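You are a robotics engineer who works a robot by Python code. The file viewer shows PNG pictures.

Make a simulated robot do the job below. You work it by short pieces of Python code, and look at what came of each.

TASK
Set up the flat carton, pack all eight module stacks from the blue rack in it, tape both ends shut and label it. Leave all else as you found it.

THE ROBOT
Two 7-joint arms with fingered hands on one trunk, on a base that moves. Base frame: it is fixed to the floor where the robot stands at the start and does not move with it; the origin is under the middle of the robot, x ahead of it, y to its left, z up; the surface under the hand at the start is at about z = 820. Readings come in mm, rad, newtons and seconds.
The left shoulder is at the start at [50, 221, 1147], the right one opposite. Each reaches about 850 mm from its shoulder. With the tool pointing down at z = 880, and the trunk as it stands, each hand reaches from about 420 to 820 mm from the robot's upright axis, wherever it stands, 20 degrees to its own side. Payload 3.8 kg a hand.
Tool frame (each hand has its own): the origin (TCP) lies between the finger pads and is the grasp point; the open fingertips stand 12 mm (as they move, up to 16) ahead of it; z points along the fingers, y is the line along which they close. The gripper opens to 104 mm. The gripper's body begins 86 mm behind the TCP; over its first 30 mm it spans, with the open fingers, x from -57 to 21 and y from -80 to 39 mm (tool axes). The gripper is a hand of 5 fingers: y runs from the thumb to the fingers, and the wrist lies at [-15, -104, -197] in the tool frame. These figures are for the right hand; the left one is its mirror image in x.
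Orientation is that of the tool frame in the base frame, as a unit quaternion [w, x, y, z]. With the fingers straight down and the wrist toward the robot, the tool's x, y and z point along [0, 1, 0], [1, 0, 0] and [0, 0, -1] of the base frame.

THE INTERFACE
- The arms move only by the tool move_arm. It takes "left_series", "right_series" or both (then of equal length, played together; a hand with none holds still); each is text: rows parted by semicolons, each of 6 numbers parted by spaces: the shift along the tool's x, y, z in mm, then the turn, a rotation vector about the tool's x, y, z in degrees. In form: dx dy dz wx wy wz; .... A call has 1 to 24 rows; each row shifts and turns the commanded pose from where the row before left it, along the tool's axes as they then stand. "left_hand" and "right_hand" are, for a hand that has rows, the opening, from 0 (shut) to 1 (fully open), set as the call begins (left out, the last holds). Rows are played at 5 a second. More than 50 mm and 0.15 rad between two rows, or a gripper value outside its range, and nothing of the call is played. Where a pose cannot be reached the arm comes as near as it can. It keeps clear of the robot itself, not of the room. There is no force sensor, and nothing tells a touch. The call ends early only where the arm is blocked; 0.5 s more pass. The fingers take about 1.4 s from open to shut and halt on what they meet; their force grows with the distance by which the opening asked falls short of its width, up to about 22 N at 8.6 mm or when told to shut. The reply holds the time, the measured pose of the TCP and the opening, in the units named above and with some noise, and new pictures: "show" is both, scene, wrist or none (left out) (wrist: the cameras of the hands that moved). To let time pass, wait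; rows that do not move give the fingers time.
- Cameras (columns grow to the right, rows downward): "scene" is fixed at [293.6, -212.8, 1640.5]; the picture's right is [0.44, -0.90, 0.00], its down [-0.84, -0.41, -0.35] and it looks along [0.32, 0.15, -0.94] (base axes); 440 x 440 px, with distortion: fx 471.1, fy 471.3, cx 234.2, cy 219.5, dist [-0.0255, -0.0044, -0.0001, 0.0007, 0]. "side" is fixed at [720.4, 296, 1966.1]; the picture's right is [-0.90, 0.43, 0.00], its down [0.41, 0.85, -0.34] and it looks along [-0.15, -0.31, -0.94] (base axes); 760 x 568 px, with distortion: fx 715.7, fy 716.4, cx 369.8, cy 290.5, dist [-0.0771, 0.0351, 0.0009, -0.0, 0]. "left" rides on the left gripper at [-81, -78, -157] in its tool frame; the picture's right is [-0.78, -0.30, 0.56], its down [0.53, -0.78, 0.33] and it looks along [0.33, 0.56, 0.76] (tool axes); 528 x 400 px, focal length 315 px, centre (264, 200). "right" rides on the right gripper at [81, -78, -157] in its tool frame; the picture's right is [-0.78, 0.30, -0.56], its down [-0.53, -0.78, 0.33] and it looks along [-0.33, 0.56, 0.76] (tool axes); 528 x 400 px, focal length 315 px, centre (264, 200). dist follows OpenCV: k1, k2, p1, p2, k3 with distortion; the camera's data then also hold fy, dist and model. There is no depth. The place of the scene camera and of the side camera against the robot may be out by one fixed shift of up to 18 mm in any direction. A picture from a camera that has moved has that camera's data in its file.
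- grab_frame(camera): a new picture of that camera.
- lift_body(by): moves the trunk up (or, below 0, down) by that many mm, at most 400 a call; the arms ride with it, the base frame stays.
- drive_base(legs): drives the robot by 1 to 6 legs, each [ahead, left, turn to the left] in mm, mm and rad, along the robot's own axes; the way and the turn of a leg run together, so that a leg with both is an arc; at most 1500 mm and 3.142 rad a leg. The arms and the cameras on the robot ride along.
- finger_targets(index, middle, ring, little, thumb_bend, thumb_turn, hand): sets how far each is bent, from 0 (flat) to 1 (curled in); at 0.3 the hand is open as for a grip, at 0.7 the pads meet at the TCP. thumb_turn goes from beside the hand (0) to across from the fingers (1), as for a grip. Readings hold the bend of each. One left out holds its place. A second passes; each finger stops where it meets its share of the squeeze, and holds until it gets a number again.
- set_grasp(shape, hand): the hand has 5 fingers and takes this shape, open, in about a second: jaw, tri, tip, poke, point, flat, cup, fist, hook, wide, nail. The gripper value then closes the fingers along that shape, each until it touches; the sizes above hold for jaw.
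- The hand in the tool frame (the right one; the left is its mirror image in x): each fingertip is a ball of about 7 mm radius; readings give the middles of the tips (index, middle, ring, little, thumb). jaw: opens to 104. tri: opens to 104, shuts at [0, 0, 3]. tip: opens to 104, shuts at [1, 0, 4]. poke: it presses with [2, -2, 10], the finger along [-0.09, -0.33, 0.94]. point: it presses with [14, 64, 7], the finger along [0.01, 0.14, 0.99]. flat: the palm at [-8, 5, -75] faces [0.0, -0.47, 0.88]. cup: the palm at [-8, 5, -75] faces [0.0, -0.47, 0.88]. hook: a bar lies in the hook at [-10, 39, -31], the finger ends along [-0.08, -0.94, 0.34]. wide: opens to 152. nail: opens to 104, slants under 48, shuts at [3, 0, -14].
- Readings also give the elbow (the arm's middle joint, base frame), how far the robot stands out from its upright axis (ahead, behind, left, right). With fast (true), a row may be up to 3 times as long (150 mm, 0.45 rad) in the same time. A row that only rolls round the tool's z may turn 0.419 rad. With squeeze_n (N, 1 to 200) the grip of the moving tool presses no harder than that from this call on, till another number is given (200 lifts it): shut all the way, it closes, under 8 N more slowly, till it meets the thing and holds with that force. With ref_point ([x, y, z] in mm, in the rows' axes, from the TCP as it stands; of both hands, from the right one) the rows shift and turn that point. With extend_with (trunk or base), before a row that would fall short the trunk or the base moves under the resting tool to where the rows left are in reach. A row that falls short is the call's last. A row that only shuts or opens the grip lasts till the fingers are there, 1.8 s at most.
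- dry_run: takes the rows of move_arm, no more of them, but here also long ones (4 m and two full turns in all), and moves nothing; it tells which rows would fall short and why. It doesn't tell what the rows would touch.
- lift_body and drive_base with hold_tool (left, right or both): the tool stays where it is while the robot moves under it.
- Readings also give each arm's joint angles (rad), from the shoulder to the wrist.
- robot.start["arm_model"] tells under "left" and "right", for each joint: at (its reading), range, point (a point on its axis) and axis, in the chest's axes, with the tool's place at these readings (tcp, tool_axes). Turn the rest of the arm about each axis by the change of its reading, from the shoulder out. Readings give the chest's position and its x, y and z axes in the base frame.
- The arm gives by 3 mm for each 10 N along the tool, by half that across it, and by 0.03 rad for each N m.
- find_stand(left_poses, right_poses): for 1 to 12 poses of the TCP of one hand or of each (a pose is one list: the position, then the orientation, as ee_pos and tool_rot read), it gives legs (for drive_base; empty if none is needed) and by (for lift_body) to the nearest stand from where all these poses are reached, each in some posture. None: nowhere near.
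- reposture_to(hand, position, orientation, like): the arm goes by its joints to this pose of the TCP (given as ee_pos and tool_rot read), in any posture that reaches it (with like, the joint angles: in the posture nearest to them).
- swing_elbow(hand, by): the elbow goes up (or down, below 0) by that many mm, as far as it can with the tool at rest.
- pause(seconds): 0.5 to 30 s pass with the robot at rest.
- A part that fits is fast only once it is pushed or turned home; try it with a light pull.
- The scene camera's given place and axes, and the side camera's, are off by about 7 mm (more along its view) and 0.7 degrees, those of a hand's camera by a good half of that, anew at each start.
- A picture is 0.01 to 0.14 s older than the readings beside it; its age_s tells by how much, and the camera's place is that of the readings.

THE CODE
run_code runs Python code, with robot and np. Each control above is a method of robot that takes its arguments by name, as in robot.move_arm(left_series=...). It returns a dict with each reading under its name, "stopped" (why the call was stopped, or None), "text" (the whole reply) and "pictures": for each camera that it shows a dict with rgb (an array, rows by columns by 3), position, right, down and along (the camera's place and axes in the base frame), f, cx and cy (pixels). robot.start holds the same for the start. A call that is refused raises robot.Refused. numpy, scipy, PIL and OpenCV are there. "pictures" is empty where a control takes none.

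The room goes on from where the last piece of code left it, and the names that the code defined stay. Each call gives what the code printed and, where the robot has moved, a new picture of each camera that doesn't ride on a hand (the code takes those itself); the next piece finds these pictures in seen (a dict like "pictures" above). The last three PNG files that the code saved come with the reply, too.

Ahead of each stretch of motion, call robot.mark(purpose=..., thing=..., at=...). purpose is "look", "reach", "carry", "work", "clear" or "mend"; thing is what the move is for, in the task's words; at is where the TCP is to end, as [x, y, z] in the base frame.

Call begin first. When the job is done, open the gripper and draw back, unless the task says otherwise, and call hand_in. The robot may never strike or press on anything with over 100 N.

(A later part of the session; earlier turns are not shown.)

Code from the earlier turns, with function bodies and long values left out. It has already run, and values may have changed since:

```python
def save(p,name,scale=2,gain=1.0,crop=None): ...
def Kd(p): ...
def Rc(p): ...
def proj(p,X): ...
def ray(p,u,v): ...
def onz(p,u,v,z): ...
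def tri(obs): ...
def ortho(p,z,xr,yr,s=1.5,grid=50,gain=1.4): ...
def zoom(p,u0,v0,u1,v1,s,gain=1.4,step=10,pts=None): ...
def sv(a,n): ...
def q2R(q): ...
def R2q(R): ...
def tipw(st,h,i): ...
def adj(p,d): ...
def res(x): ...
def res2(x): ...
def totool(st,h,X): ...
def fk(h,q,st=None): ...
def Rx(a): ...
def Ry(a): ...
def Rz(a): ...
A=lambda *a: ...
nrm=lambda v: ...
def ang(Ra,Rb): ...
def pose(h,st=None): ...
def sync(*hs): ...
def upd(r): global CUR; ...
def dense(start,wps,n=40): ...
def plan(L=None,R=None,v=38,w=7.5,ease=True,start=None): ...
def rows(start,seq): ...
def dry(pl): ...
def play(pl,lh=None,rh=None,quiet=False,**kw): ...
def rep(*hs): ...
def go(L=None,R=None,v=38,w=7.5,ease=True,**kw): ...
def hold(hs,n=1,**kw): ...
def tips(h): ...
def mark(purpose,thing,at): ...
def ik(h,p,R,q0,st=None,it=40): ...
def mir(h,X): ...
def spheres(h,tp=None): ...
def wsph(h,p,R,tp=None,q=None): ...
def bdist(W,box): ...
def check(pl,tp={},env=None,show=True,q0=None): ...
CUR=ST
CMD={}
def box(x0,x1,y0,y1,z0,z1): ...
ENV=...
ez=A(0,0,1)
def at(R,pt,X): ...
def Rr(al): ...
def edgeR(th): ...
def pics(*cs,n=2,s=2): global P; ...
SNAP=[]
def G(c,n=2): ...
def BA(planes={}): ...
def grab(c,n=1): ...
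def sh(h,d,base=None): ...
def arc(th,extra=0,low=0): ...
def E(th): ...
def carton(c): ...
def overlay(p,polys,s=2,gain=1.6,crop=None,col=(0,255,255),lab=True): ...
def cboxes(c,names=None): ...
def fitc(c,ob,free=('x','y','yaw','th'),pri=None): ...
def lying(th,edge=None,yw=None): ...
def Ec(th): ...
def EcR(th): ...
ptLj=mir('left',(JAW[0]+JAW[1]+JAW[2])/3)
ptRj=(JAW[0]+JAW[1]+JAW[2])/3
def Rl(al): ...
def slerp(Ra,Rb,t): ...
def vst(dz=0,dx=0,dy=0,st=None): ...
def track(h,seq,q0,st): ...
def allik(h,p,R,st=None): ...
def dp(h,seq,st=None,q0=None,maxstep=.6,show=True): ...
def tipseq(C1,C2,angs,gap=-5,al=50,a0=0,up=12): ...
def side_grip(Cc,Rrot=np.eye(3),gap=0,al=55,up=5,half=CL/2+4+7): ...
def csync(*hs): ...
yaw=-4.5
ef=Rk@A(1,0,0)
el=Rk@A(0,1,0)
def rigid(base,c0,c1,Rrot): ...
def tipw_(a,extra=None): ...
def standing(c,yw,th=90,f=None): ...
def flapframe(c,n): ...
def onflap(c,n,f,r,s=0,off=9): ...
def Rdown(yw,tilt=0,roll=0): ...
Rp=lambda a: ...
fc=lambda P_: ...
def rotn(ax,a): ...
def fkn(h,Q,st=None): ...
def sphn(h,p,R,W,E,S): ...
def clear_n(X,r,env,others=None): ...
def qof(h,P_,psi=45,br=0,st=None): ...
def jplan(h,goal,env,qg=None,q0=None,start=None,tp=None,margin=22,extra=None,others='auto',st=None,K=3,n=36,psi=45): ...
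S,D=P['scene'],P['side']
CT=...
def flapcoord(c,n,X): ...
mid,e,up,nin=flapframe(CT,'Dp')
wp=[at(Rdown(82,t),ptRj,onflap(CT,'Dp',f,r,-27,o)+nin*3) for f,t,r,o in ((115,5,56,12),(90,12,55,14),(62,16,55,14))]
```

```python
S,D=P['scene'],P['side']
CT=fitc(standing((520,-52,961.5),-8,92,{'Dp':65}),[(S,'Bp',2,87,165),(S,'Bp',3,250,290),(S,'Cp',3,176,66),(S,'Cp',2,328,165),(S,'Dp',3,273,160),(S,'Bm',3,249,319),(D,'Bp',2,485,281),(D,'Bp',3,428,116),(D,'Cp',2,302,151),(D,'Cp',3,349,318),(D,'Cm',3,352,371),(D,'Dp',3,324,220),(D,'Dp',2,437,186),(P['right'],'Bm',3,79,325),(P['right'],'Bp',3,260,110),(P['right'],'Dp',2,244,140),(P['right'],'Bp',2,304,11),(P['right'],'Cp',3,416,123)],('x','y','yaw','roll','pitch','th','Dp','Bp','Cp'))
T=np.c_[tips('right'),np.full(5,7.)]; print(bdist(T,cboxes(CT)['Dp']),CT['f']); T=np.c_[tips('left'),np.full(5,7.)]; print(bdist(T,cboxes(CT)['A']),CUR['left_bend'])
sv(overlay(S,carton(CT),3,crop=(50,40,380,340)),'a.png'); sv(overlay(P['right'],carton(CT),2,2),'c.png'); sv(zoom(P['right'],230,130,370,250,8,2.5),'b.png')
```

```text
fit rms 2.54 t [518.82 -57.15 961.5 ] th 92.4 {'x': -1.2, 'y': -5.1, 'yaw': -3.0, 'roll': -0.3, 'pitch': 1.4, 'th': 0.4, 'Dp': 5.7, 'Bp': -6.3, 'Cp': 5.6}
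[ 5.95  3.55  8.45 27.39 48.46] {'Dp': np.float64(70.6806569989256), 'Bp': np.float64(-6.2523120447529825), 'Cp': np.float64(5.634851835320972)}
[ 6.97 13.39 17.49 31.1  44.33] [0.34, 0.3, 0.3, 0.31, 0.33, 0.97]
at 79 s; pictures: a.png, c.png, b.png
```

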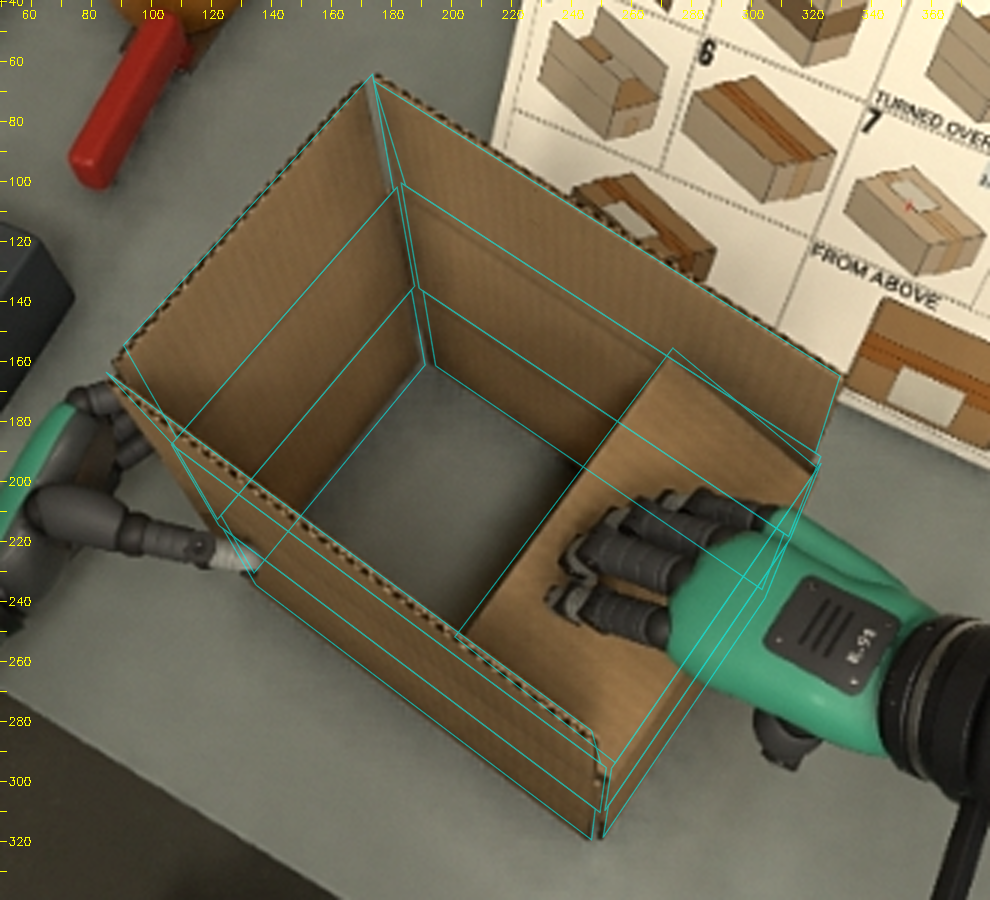

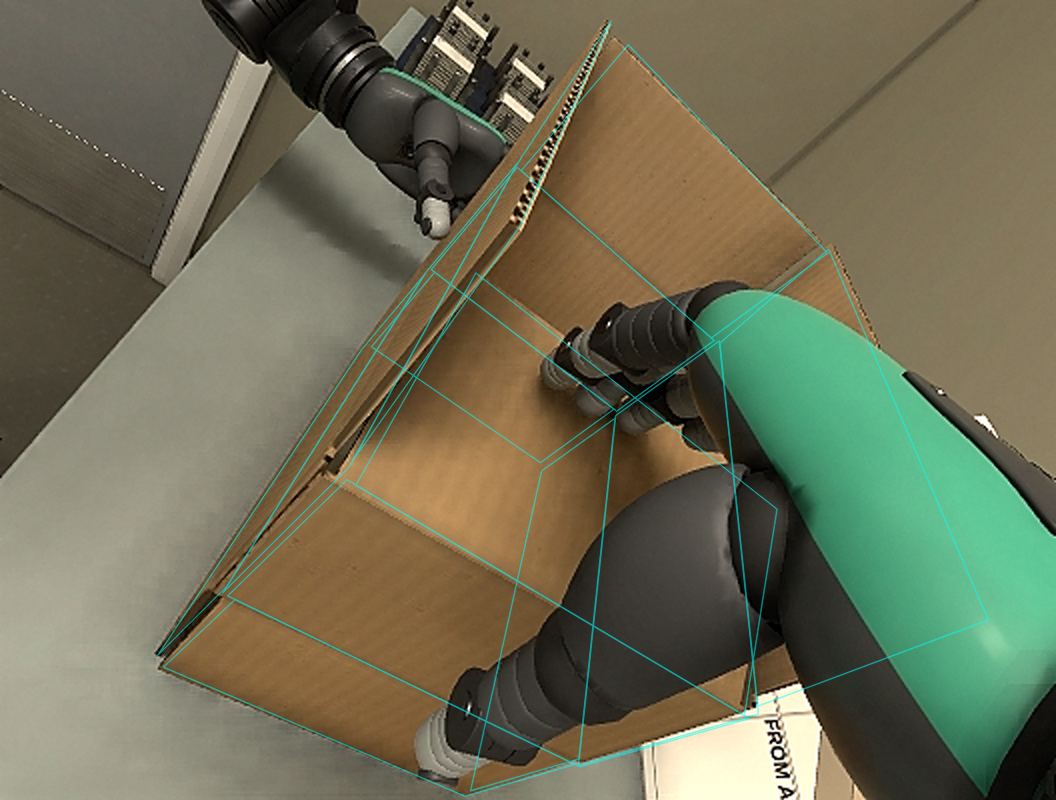

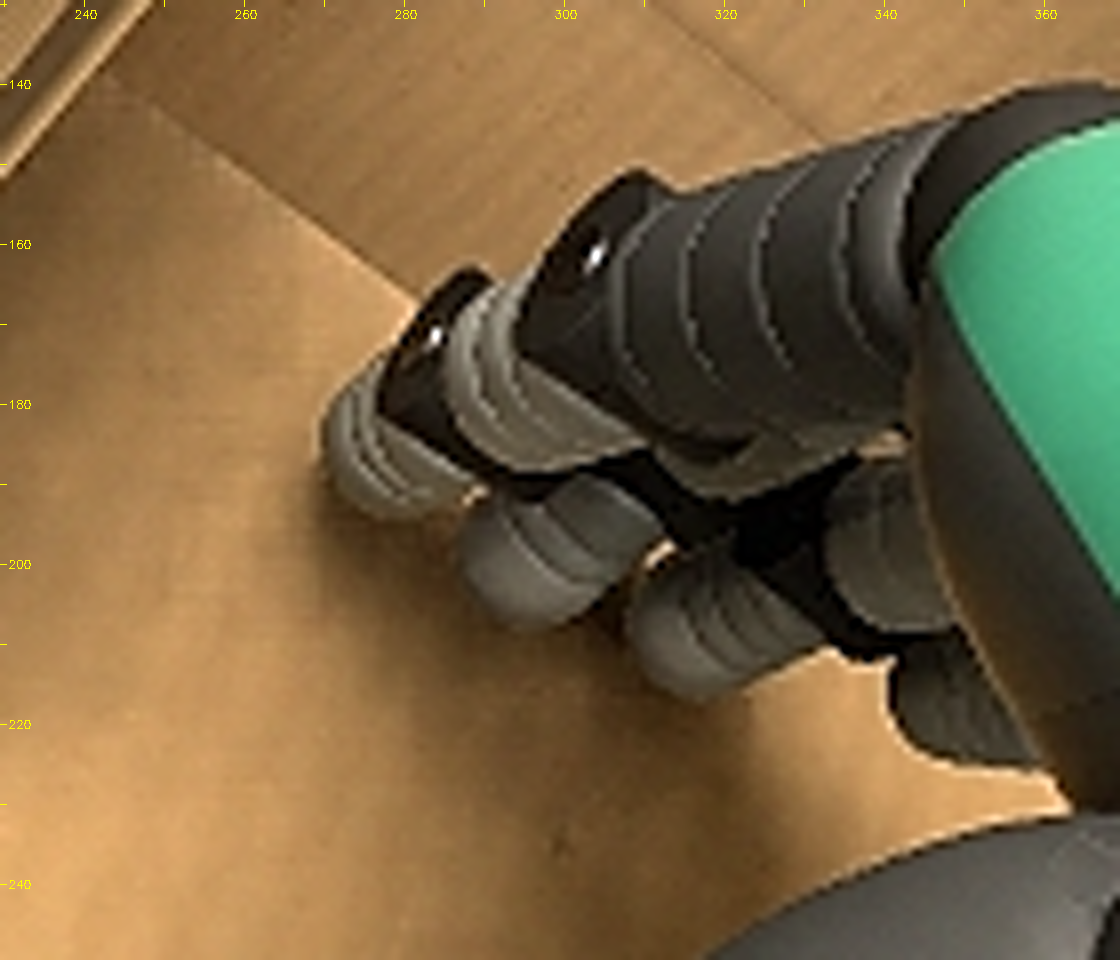

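```python
ob=[(S,'Bp',2,87,165),(S,'Bp',3,250,290),(S,'Cp',3,176,66),(S,'Cp',2,328,165),(S,'Dp',3,273,160),(S,'Bm',3,249,319),(S,'Ap',2,173,66),(S,'Ap',3,88,158),(S,'Cm',3,194,163),(D,'Bp',2,485,281),(D,'Bp',3,428,116),(D,'Cp',2,302,151),(D,'Cp',3,349,318),(D,'Cm',3,352,371),(D,'Dp',3,324,220),(D,'Dp',2,437,186),(P['right'],'Bm',3,79,325),(P['right'],'Bp',3,260,110),(P['right'],'Dp',2,244,140),(P['right'],'Bp',2,304,11),(P['right'],'Cp',3,416,123),(P['right'],'Ap',3,307,19),(P['right'],'Dm',2,373,353)[:0]or(P['right'],'Bp',0,165,228)]
for cl,cw,fl in ((259,179,90),(261,181,91),(262,183,92),(260,182,90)):
    CL,CW,FL=cl,cw,fl; c=fitc(standing((519,-57,961.5),-11,92,{'Dp':68}),ob,('x','y','z','yaw','th','Dp','Bp','Cp','Ap','Bm','Cm'))
```

```text
fit rms 3.08 t [515.97 -56.98 961.52] th 91.9 {'x': -3.0, 'y': 0.0, 'z': 0.0, 'yaw': 0.1, 'th': -0.1, 'Dp': 4.1, 'Bp': -2.1, 'Cp': 2.1, 'Ap': 0.5, 'Bm': -0.0, 'Cm': 2.0}
fit rms 3.21 t [516.51 -56.74 960.64] th 91.6 {'x': -2.5, 'y': 0.3, 'z': -0.9, 'yaw': 0.0, 'th': -0.4, 'Dp': 4.1, 'Bp': -1.6, 'Cp': 3.0, 'Ap': 1.4, 'Bm': 0.7, 'Cm': 2.8}
fit rms 3.29 t [517.34 -56.64 959.86] th 91.4 {'x': -1.7, 'y': 0.4, 'z': -1.6, 'yaw': 0.1, 'th': -0.6, 'Dp': 3.5, 'Bp': -1.4, 'Cp': 4.1, 'Ap': 1.9, 'Bm': 1.0, 'Cm': 3.7}
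fit rms 3.30 t [516.81 -57.   961.43] th 91.9 {'x': -2.2, 'y': 0.0, 'z': -0.1, 'yaw': 0.1, 'th': -0.1, 'Dp': 4.6, 'Bp': -1.6, 'Cp': 3.5, 'Ap': 0.9, 'Bm': 0.5, 'Cm': 3.4}
at 79 s; pictures: none, as the robot has not moved
```

```python
CL,CW,FL=259.,179.,90.
CT=standing((516.5,-57,961.5),-11,92,{'Dp':70})
mid,e,up,nin=flapframe(CT,'Dp'); print(mid,nin,[np.round(flapcoord(CT,'Dp',t),1) for t in tips('right')[:3]])
wp=[at(Rdown(81,t),ptRj,onflap(CT,'Dp',f,r,-17,8)+nin*x) for f,t,r,x in ((80,14,62,0),(100,9,60,2),(120,4,60,3),(140,0,60,3))]
mark('work','carton short flap',wp[-1][0])
go(R=wp,v=20)
end=(mid+e*(-17-11)+nin*9-up*52,Rdown(81,0)); print(end[0]-CMD['right'][0])
s0=CMD['right']; play({'right':[(s0[0]+(end[0]-s0[0])*min(1,k/5),end[1]) for k in range(1,7)]},rh=0.2,squeeze_n=10)
print(tips('right')); pics('right')
```

```text
[ 491.52 -185.8  1009.5 ] [ 0.16  0.99 -0.  ] [array([-42.5,  69.8,  57.2]), array([-25. ,  68.9,  59.5]), array([-9.1, 71. , 56.1])]
right t=80.5 pos [ 461.9 -191.   971.4] err [-0.15  1.91  0.39] rot err [0.47 0.08 0.05] w 103.9 bend [0.3, 0.3, 0.3, 0.34, 0.3, 0.97] q [ 0.83  0.96 -0.8   1.71 -1.47  1.28  2.24]
[  3.23  20.38 -13.51]
right t=82.2 pos [ 465.8 -172.4  957.1] err [ 0.52  0.13 -0.4 ] rot err [ 0.24  0.1  -0.06] w 72.1 bend [0.32, 0.31, 0.34, 0.43, 0.48, 1.0] q [ 0.84  0.91 -0.83  1.7  -1.52  1.25  2.26]
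[[ 469.28 -116.23  953.03]
 [ 485.74 -116.53  952.9 ]
 [ 501.35 -122.17  957.15]
 [ 515.8  -134.05  970.58]
 [ 461.96 -197.09  954.4 ]]
at 82 s; pictures: scene, side, right.png
```

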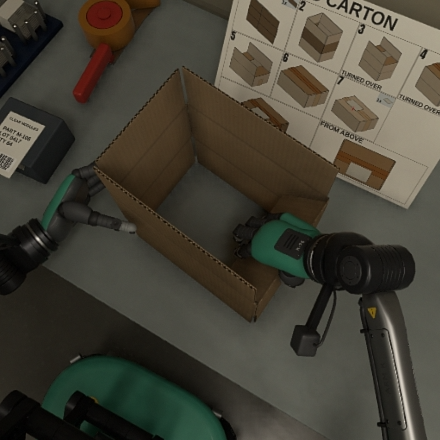

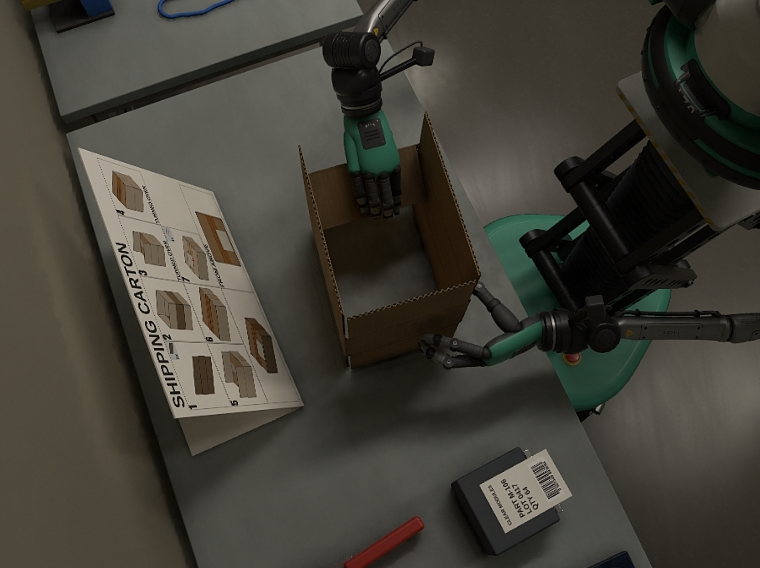

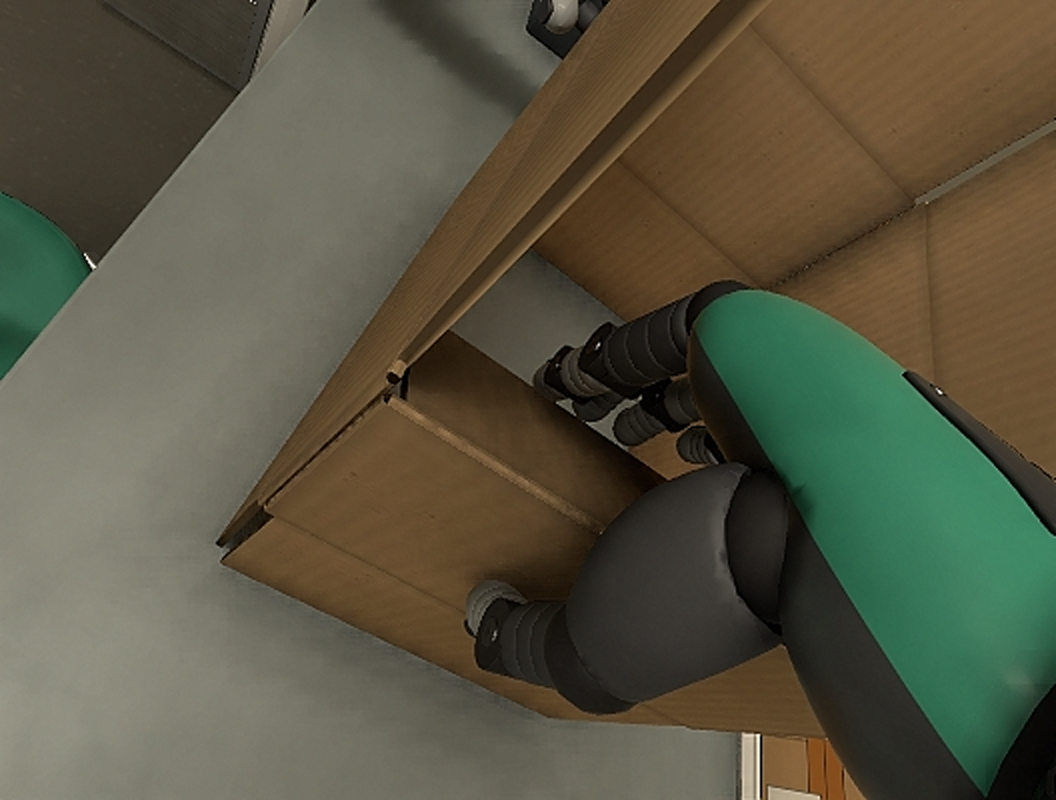

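```python
S,D=P['scene'],P['side']
CT=fitc(standing((520,-62,961.5),-11,92,{'Dp':125}),[(S,'Bp',2,94,166),(S,'Bp',3,254,290),(S,'Cp',3,183,67),(S,'Cp',2,336,168),(S,'Bm',3,253,321),(D,'Bp',2,480,276),(D,'Bp',3,426,112),(D,'Cp',2,299,145),(D,'Cp',3,344,314),(D,'Cm',3,348,366),(D,'Dp',3,323,233),(D,'Dp',2,425,204),(P['right'],'Bm',3,108,272),(P['right'],'Dp',2,227,165),(P['right'],'Dp',1,200,195),(P['right'],'Cp',0,462,102)],('x','y','z','yaw','th','Dp','Bp','Cp','Bm','Cm'))
T=np.c_[tips('right'),np.full(5,7.)]; print(bdist(T,cboxes(CT)['Dp']),bdist(T,cboxes(CT)['D']),CT['f'],[np.round(flapcoord(CT,'Dp',t),1) for t in tips('right')])
c=fitc(CT,[(SNAP[-3][1]['right'],'Bm',3,130,257),(SNAP[-3][1]['right'],'Dp',2,239,159),(SNAP[-3][1]['right'],'Dp',1,222,180),(SNAP[-3][1]['right'],'Cp',0,446,102)],('x','y','Dp'))
sv(overlay(P['right'],carton(CT),2,2),'c.png'); sv(overlay(D,carton(CT),4,2,crop=(280,90,500,380)),'b.png')
```

```text
fit rms 4.86 t [517.93 -64.72 960.22] th 92.3 {'x': -2.1, 'y': -2.7, 'z': -1.3, 'yaw': -0.4, 'th': 0.3, 'Dp': 6.7, 'Bp': -2.8, 'Cp': 2.1, 'Bm': -0.1, 'Cm': 1.6}
[-1.76  0.14  0.73  4.49 37.04] [63.73 66.04 62.94 53.51 -0.33] {'Dp': np.float64(131.65556491354587), 'Bp': np.float64(-2.7919264371337116), 'Cp': np.float64(2.1163673807413144), 'Bm': np.float64(-0.0698062867944343), 'Cm': np.float64(1.6453571075357727)} [array([-34.6,  91.1, 127.3]), array([-18.3,  93.1, 126.5]), array([ -2. ,  88.1, 125.4]), array([ 14.1,  72.8, 121.1]), array([ -29. ,   54.5, -171.1])]
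fit rms 9.86 t [517.4  -45.78 960.22] th 92.3 {'x': -0.5, 'y': 18.9, 'Dp': 7.1}
at 82 s; pictures: c.png, b.png
```

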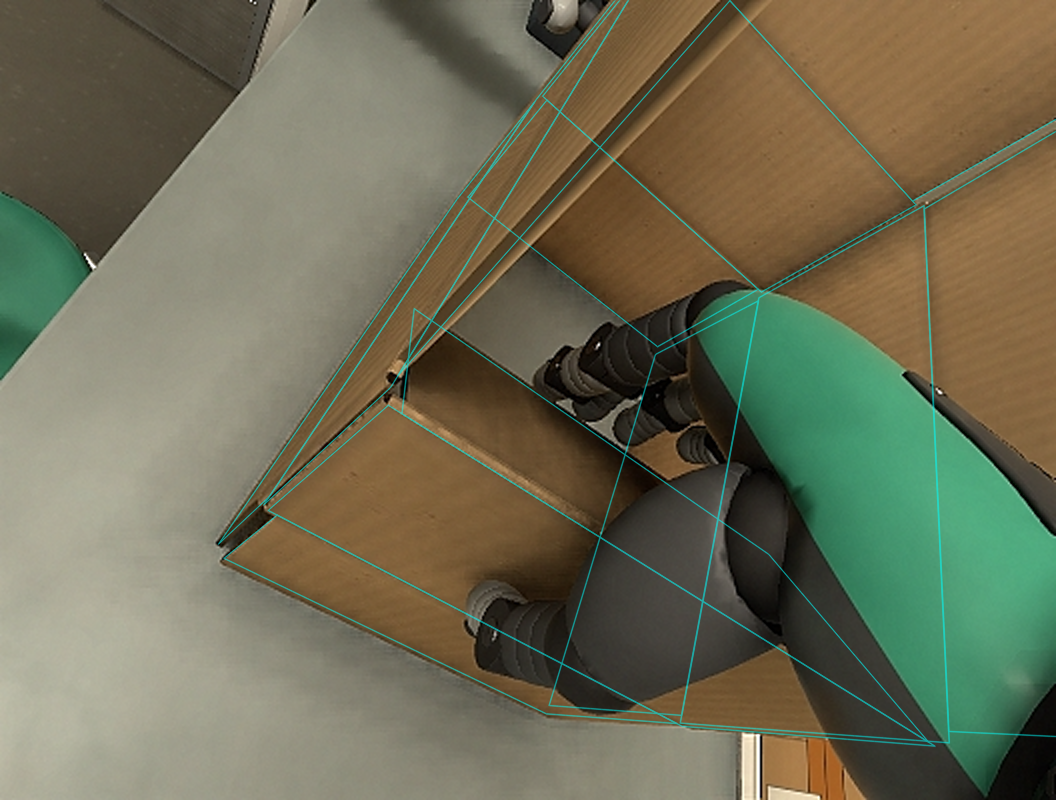

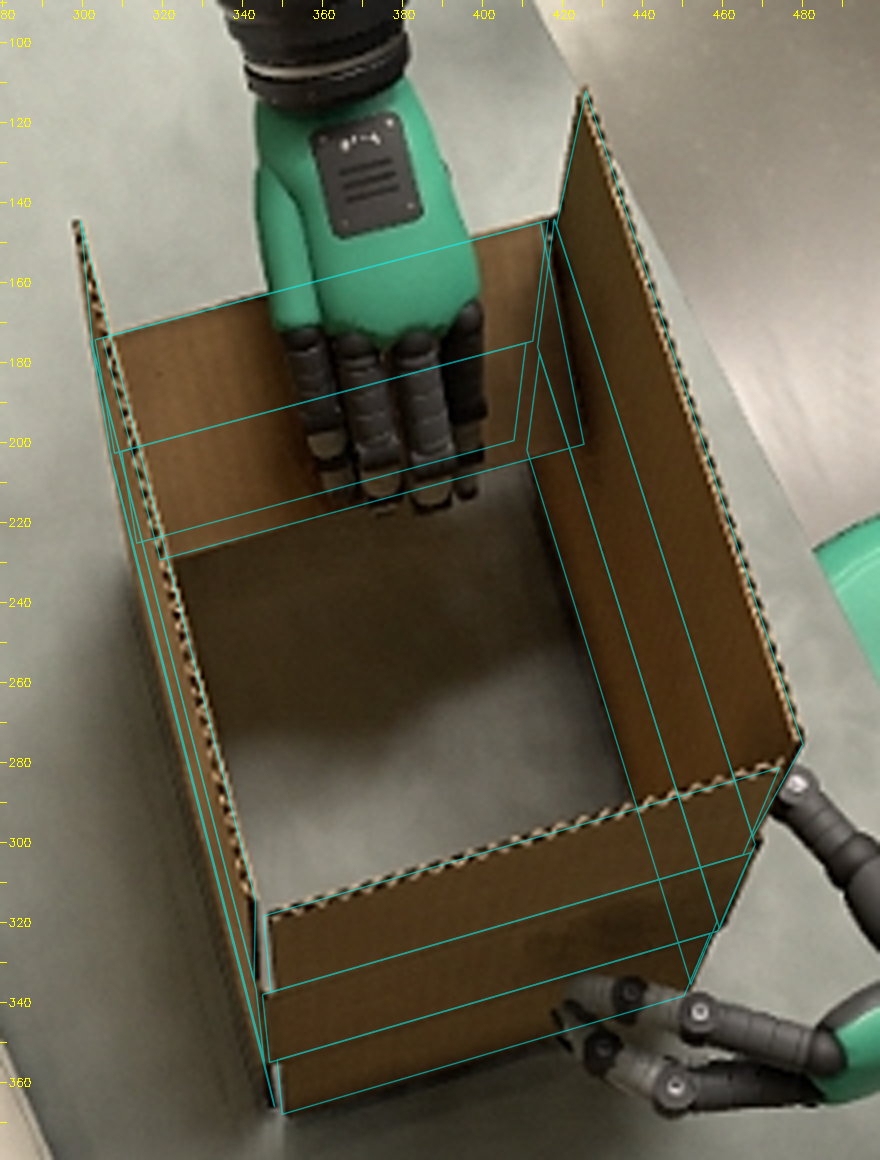

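```python
mark('work','carton short flap',CMD['right'][0])
hold(['right'],1,rh=0.15); print(tips('right')); pics('right')
```

```text
right t=83.0 pos [ 466.  -173.4  956.7] err [ 0.72 -0.87 -0.8 ] rot err [ 0.25  0.21 -0.06] w 65.0 bend [0.34, 0.34, 0.36, 0.36, 0.58, 1.0] q [ 0.83  0.91 -0.83  1.69 -1.52  1.26  2.26]
[[ 468.04 -119.84  952.32]
 [ 485.89 -121.57  953.15]
 [ 500.15 -128.11  955.87]
 [ 516.2  -128.91  973.21]
 [ 461.33 -193.71  954.63]]
at 83 s; pictures: scene, side, right.png
```

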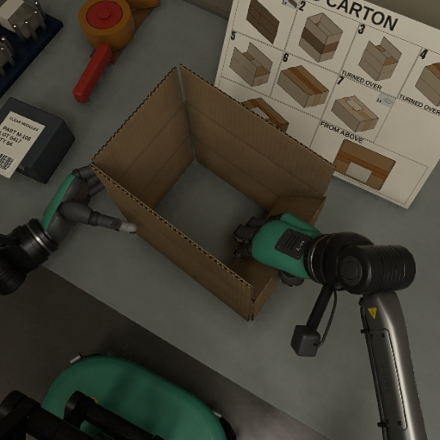

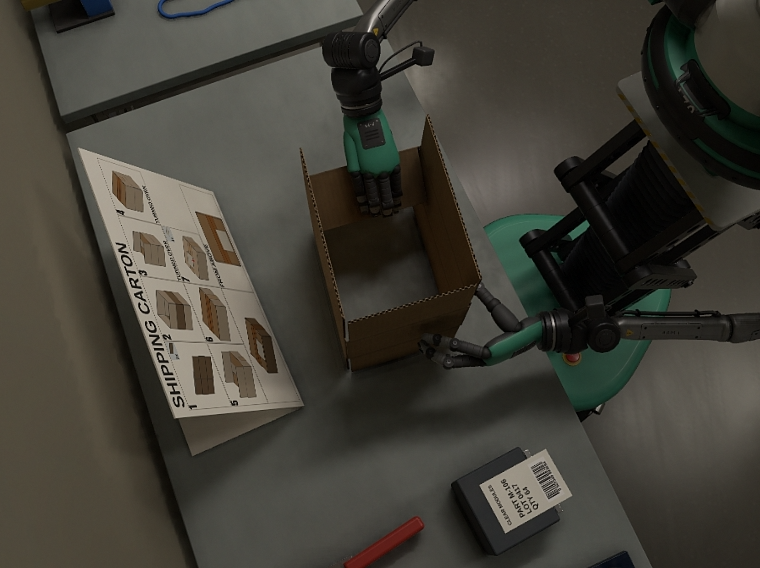

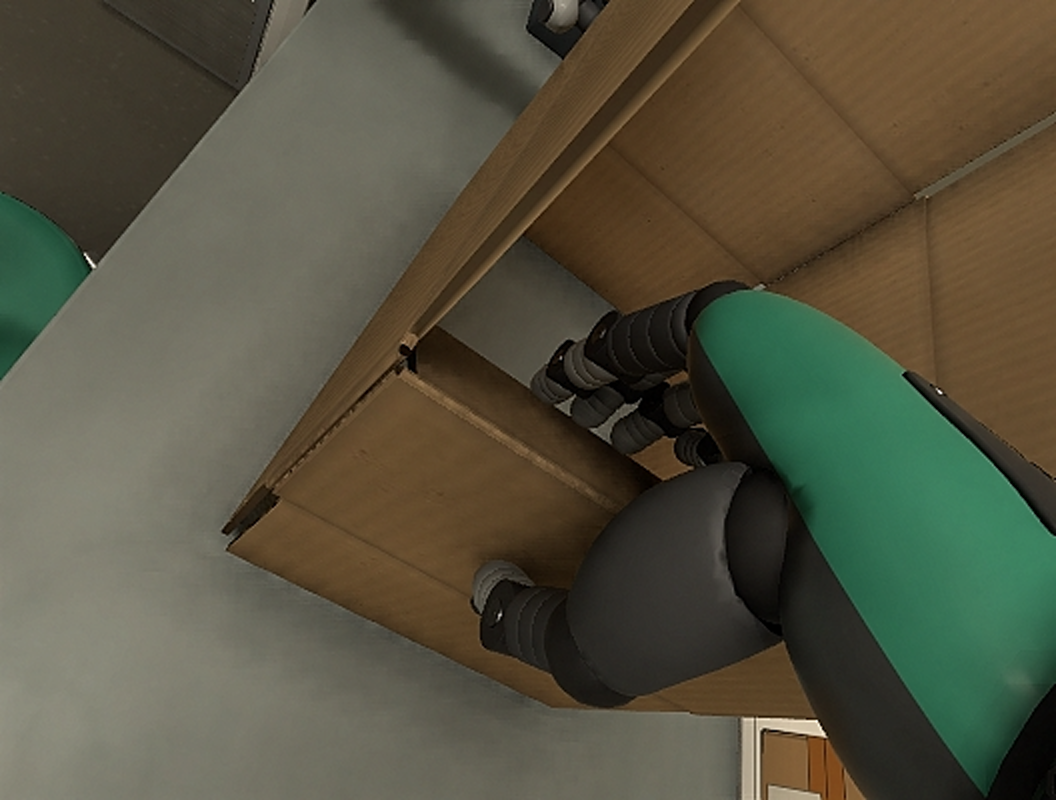

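```python
hold(['right'],1,rh=0.1,squeeze_n=200); print(tips('right')); pics('right')
```

```text
right t=83.8 pos [ 466.  -173.4  956.7] err [ 0.72 -0.87 -0.8 ] rot err [ 0.12  0.11 -0.06] w 51.5 bend [0.42, 0.41, 0.42, 0.42, 0.65, 1.0] q [ 0.83  0.91 -0.83  1.69 -1.52  1.26  2.26]
[[ 467.31 -130.16  951.39]
 [ 483.72 -130.14  952.56]
 [ 499.41 -134.07  957.62]
 [ 515.19 -134.38  970.29]
 [ 463.74 -181.24  956.29]]
at 85 s; pictures: scene, side, right.png
```

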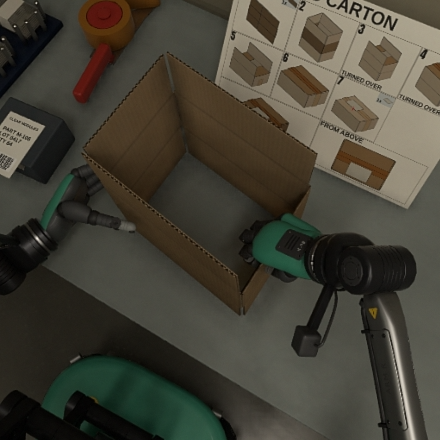

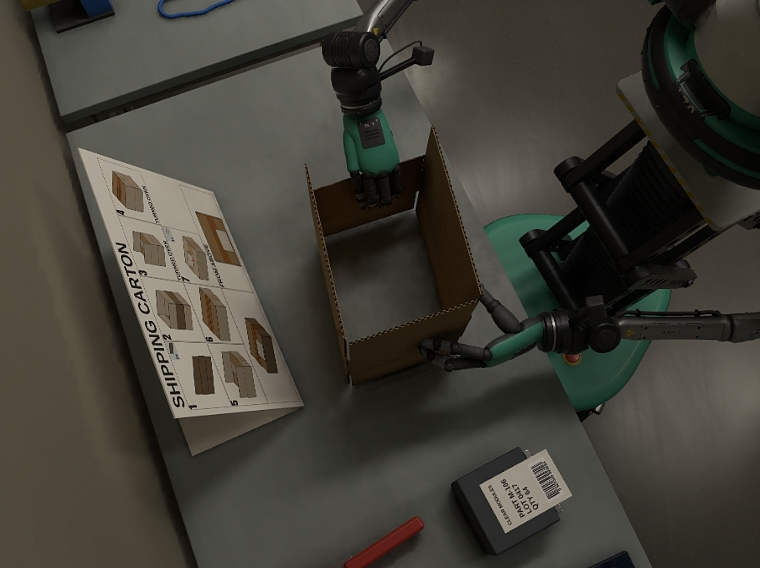

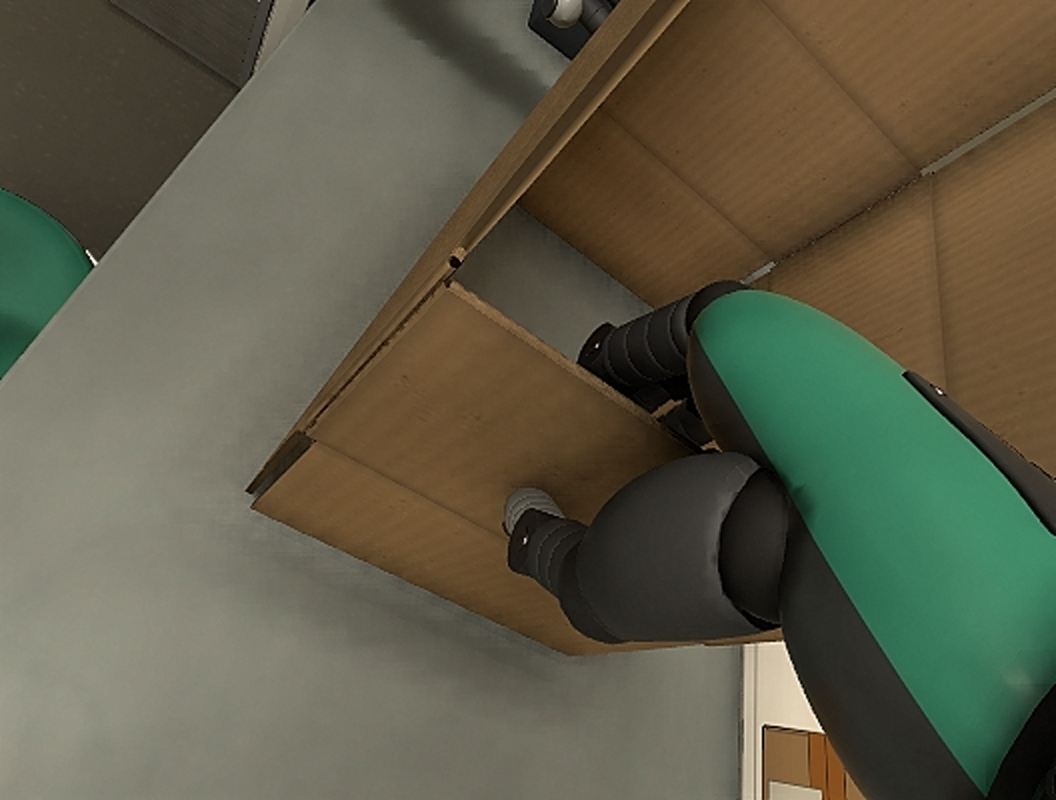

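```python
S,D=P['scene'],P['side']
CT=fitc(standing((520,-45,961.5),-10,92,{'Dp':155}),[(S,'Bp',2,81,153),(S,'Bp',3,239,276),(S,'Cp',3,168,52),(S,'Cp',2,317,152),(S,'Bm',3,241,313),(S,'Cm',3,189,154),(D,'Bp',2,481,297),(D,'Bp',3,435,128),(D,'Cp',2,305,164),(D,'Cp',3,346,339),(D,'Cm',3,349,382),(P['right'],'Bm',3,123,245),(P['right'],'Dp',1,225,142),(P['right'],'Cp',0,466,86)],('x','y','z','yaw','roll','pitch','th'))
m=carton(CT); print(m['Bm'][2:],m['Cm'][2:]); sv(overlay(S,m,3,crop=(50,40,380,340)),'a.png');sv(overlay(D,m,3,2,crop=(280,90,520,400)),'b.png')
print(flapframe(CT,'Ap'),CUR['left_bend']); rep('left')
```

```text
fit rms 1.85 t [522.31 -38.84 963.39] th 95.7 {'x': 2.3, 'y': 6.2, 'z': 1.9, 'yaw': -3.2, 'roll': -1.3, 'pitch': -0.3, 'th': 3.7}
[[ 461.32   93.12  819.17]
 [ 403.63 -153.16  824.41]] [[ 584.44 -177.06  825.67]
 [ 642.13   69.22  820.44]]
(array([ 551.86,   89.97, 1008.66]), array([ 0.99, -0.13,  0.01]), array([-0.  ,  0.02,  1.  ]), array([-0.13, -0.99,  0.02])) [0.33, 0.3, 0.3, 0.31, 0.33, 0.97]
left t=83.8 pos [477.9  69.  974.6] err [ 0.26  1.4  -0.06] rot err [0.17 0.05 0.06] w 98.1 bend [0.33, 0.3, 0.3, 0.31, 0.33, 0.97] q [-0.19  0.37 -0.34  1.97 -0.57 -0.07  2.38]
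at 85 s; pictures: a.png, b.png
```

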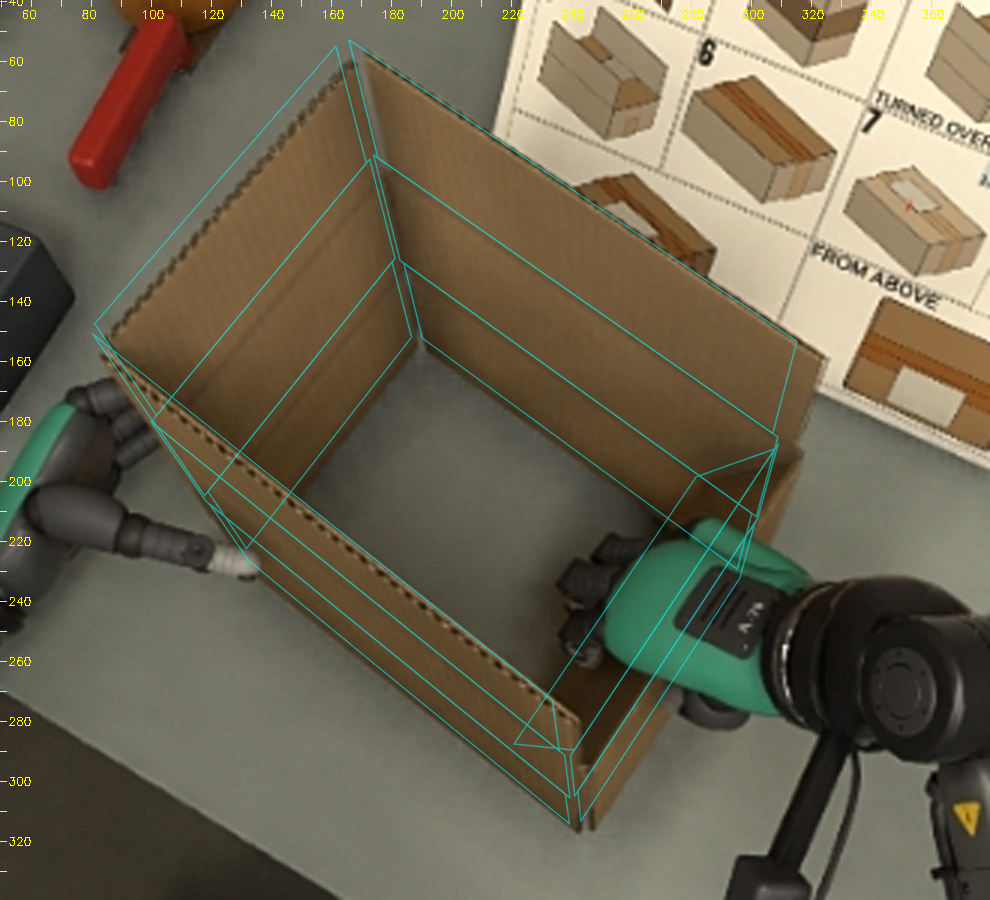

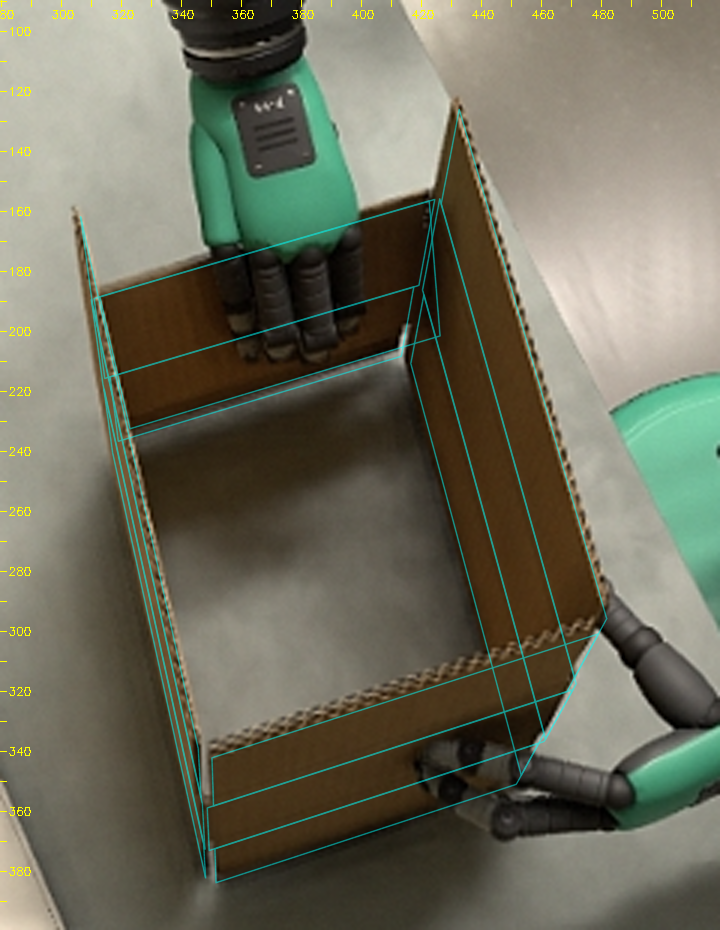

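```python
pics(); S,D=P['scene'],P['side']
sv(overlay(S,m,3,crop=(50,40,380,340)),'a.png');sv(overlay(D,m,3,2,crop=(280,90,520,400)),'b.png'); sv(overlay(P['right'],m,2,2),'c.png')
```

```text
at 85 s; pictures: a.png, b.png, c.png
```

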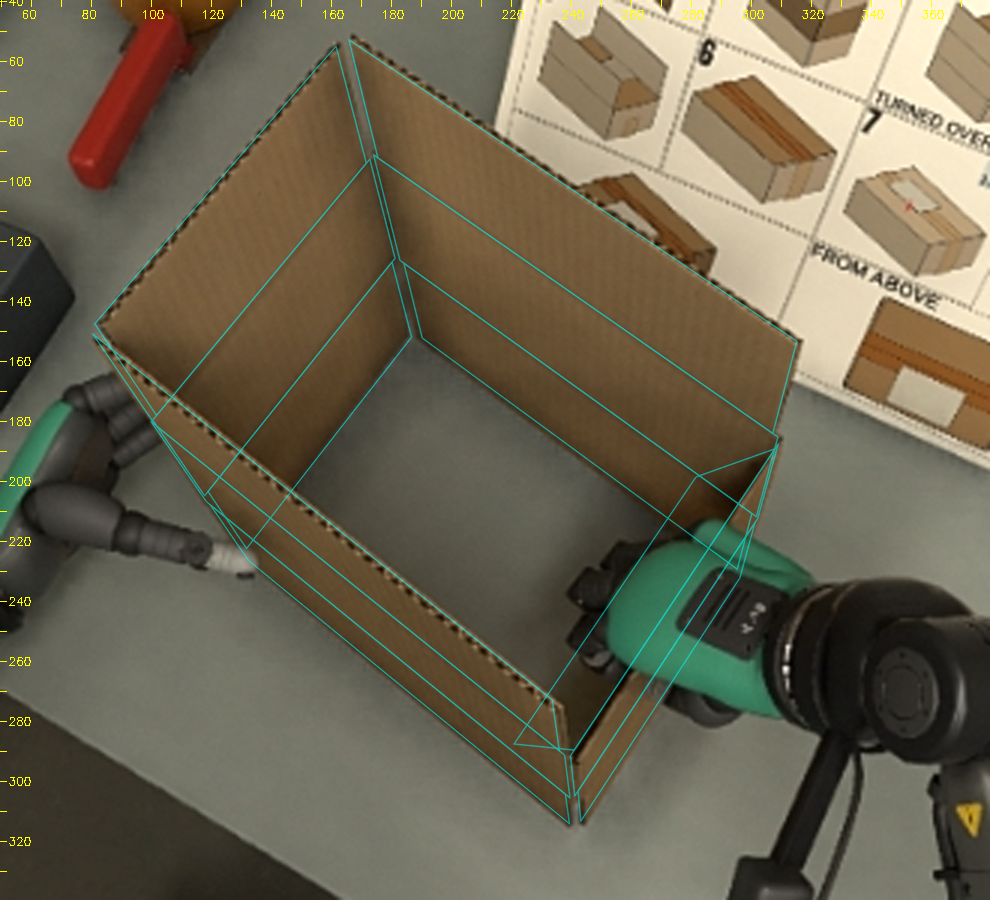

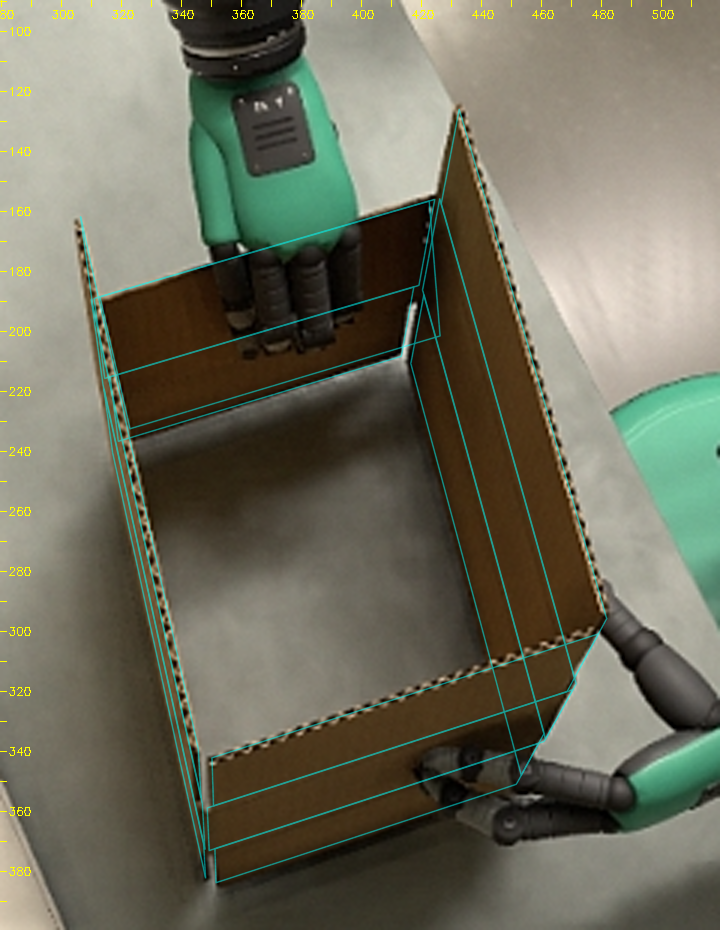

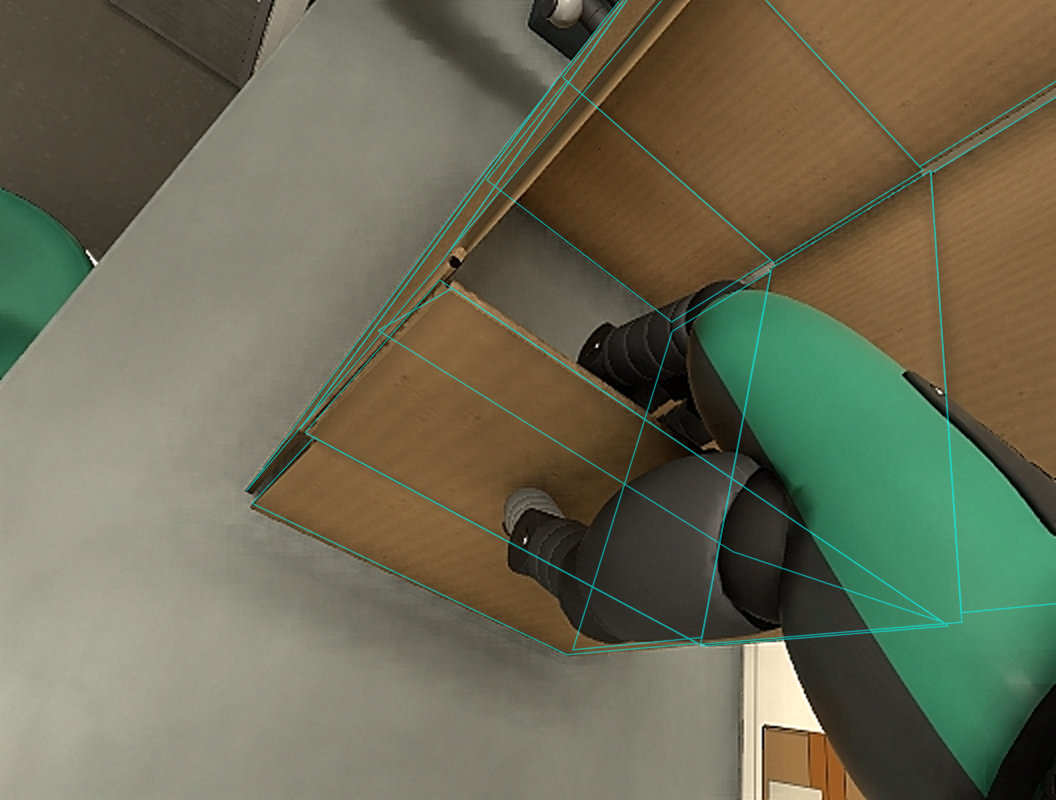

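```python
CT['f']['Dp']=168
envc=dict(ENV); envc.update(cboxes(CT))
preL=at(Rdown(-92,25),ptLj,onflap(CT,'Ap',0,62,5,26))
wp=jplan('left',preL,envc,psi=55,margin=20)
pl=plan(wp); o=check(pl,env=envc); print(dry(pl))
```

```text
jplan left len 254 mm 142 deg clear short by 8 min -7 qg [ 1.12  0.67 -0.82  1.04  2.09 -1.5  -1.38]
left 21 rows, ik err 0.2 q [ 1.57  0.78 -1.72  1.04 -0.39  1.29  1.52] {'B': (-7, 'ttip', 1), 'Bp': (23, 'thumb', 1), 'A': (-4, 'thumb', 1), 'Ap': (16, 'tip', 20), 'Am': (40, 'tip', 0)}
hand-hand 168 at row 0
every row is in reach
at 85 s; pictures: scene, side
```

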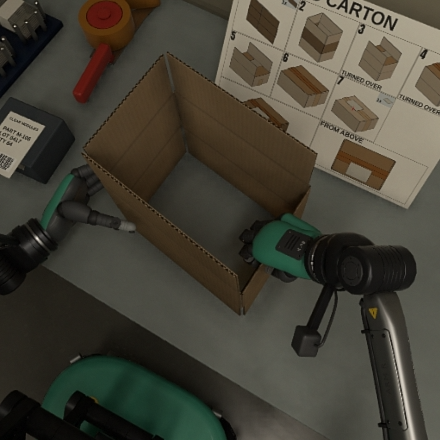

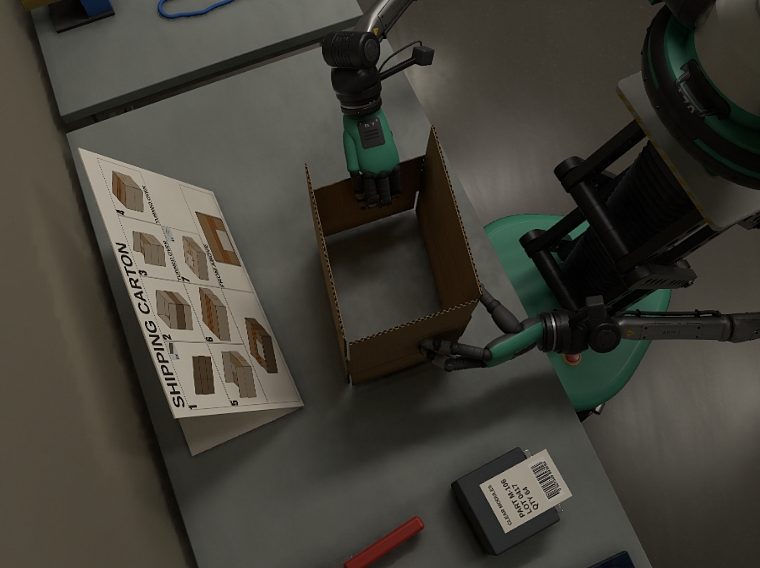

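```python
w0=sh('left',el*28-ef*22+ez*8); q0,_=ik('left',*w0,CUR['left_joint angles'])
preL=at(Rdown(-88,25),ptLj,onflap(CT,'Ap',0,62,0,24))
wp=[w0]+jplan('left',preL,envc,psi=55,margin=20,start=w0,q0=q0)
fold=[at(Rdown(-90,t),ptLj,onflap(CT,'Ap',f,r,0,8)+A(dx,0,0)) for f,t,r,dx in ((8,25,62,0),(32,25,60,-2),(55,23,58,-5),(72,20,56,-8))]
pl=plan(wp); o=check(pl,env=envc); pl=plan(wp+fold,v=[38]*len(wp)+[20]*4); t=dry(pl); print(t)
if 'every row' in t:
    mark('reach','carton short flap',preL[0]); play(plan(wp))
    mark('work','carton short flap',fold[-1][0]); go(fold,v=18); rep('right'); pics('left')
```

```text
jplan left len 135 mm 132 deg clear short by 0 min 14 qg [ 1.03  0.74 -0.77  1.19  2.07 -1.41 -1.29]
left 20 rows, ik err 0.3 q [ 1.54  0.87 -1.66  1.19 -0.46  1.18  1.6 ] {'B': (20, 'ttip', 7), 'Bp': (29, 'ttip', 7), 'A': (5, 'tip', 0), 'Ap': (14, 'tip', 19), 'Am': (35, 'tip', 0)}
hand-hand 176 at row 0
every row is in reach
left t=89.3 pos [ 542.5  170.3 1046.6] err [ 0.7   0.81 -0.57] rot err [-0.19  0.28 -0.19] w 102.8 bend [0.32, 0.3, 0.3, 0.31, 0.3, 0.97] q [ 1.68  0.85 -1.89  1.19 -0.29  1.16  1.52]
left t=90.8 pos [ 528.4   99.  1016.4] err [ 2.21  2.27 -0.16] rot err [-0.62 -0.36 -0.05] w 102.7 bend [0.31, 0.3, 0.3, 0.31, 0.3, 0.97] q [ 1.68  0.76 -1.92  1.32 -0.37  0.97  1.59]
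right t=90.8 pos [ 466.3 -174.8  959. ] err [ 1.02 -2.27  1.5 ] rot err [ 0.12  0.11 -0.06] w 11.3 bend [0.56, 0.55, 0.56, 0.44, 0.73, 1.0] q [ 0.84  0.91 -0.83  1.7  -1.52  1.26  2.26]
at 91 s; pictures: scene, side, left.png
```

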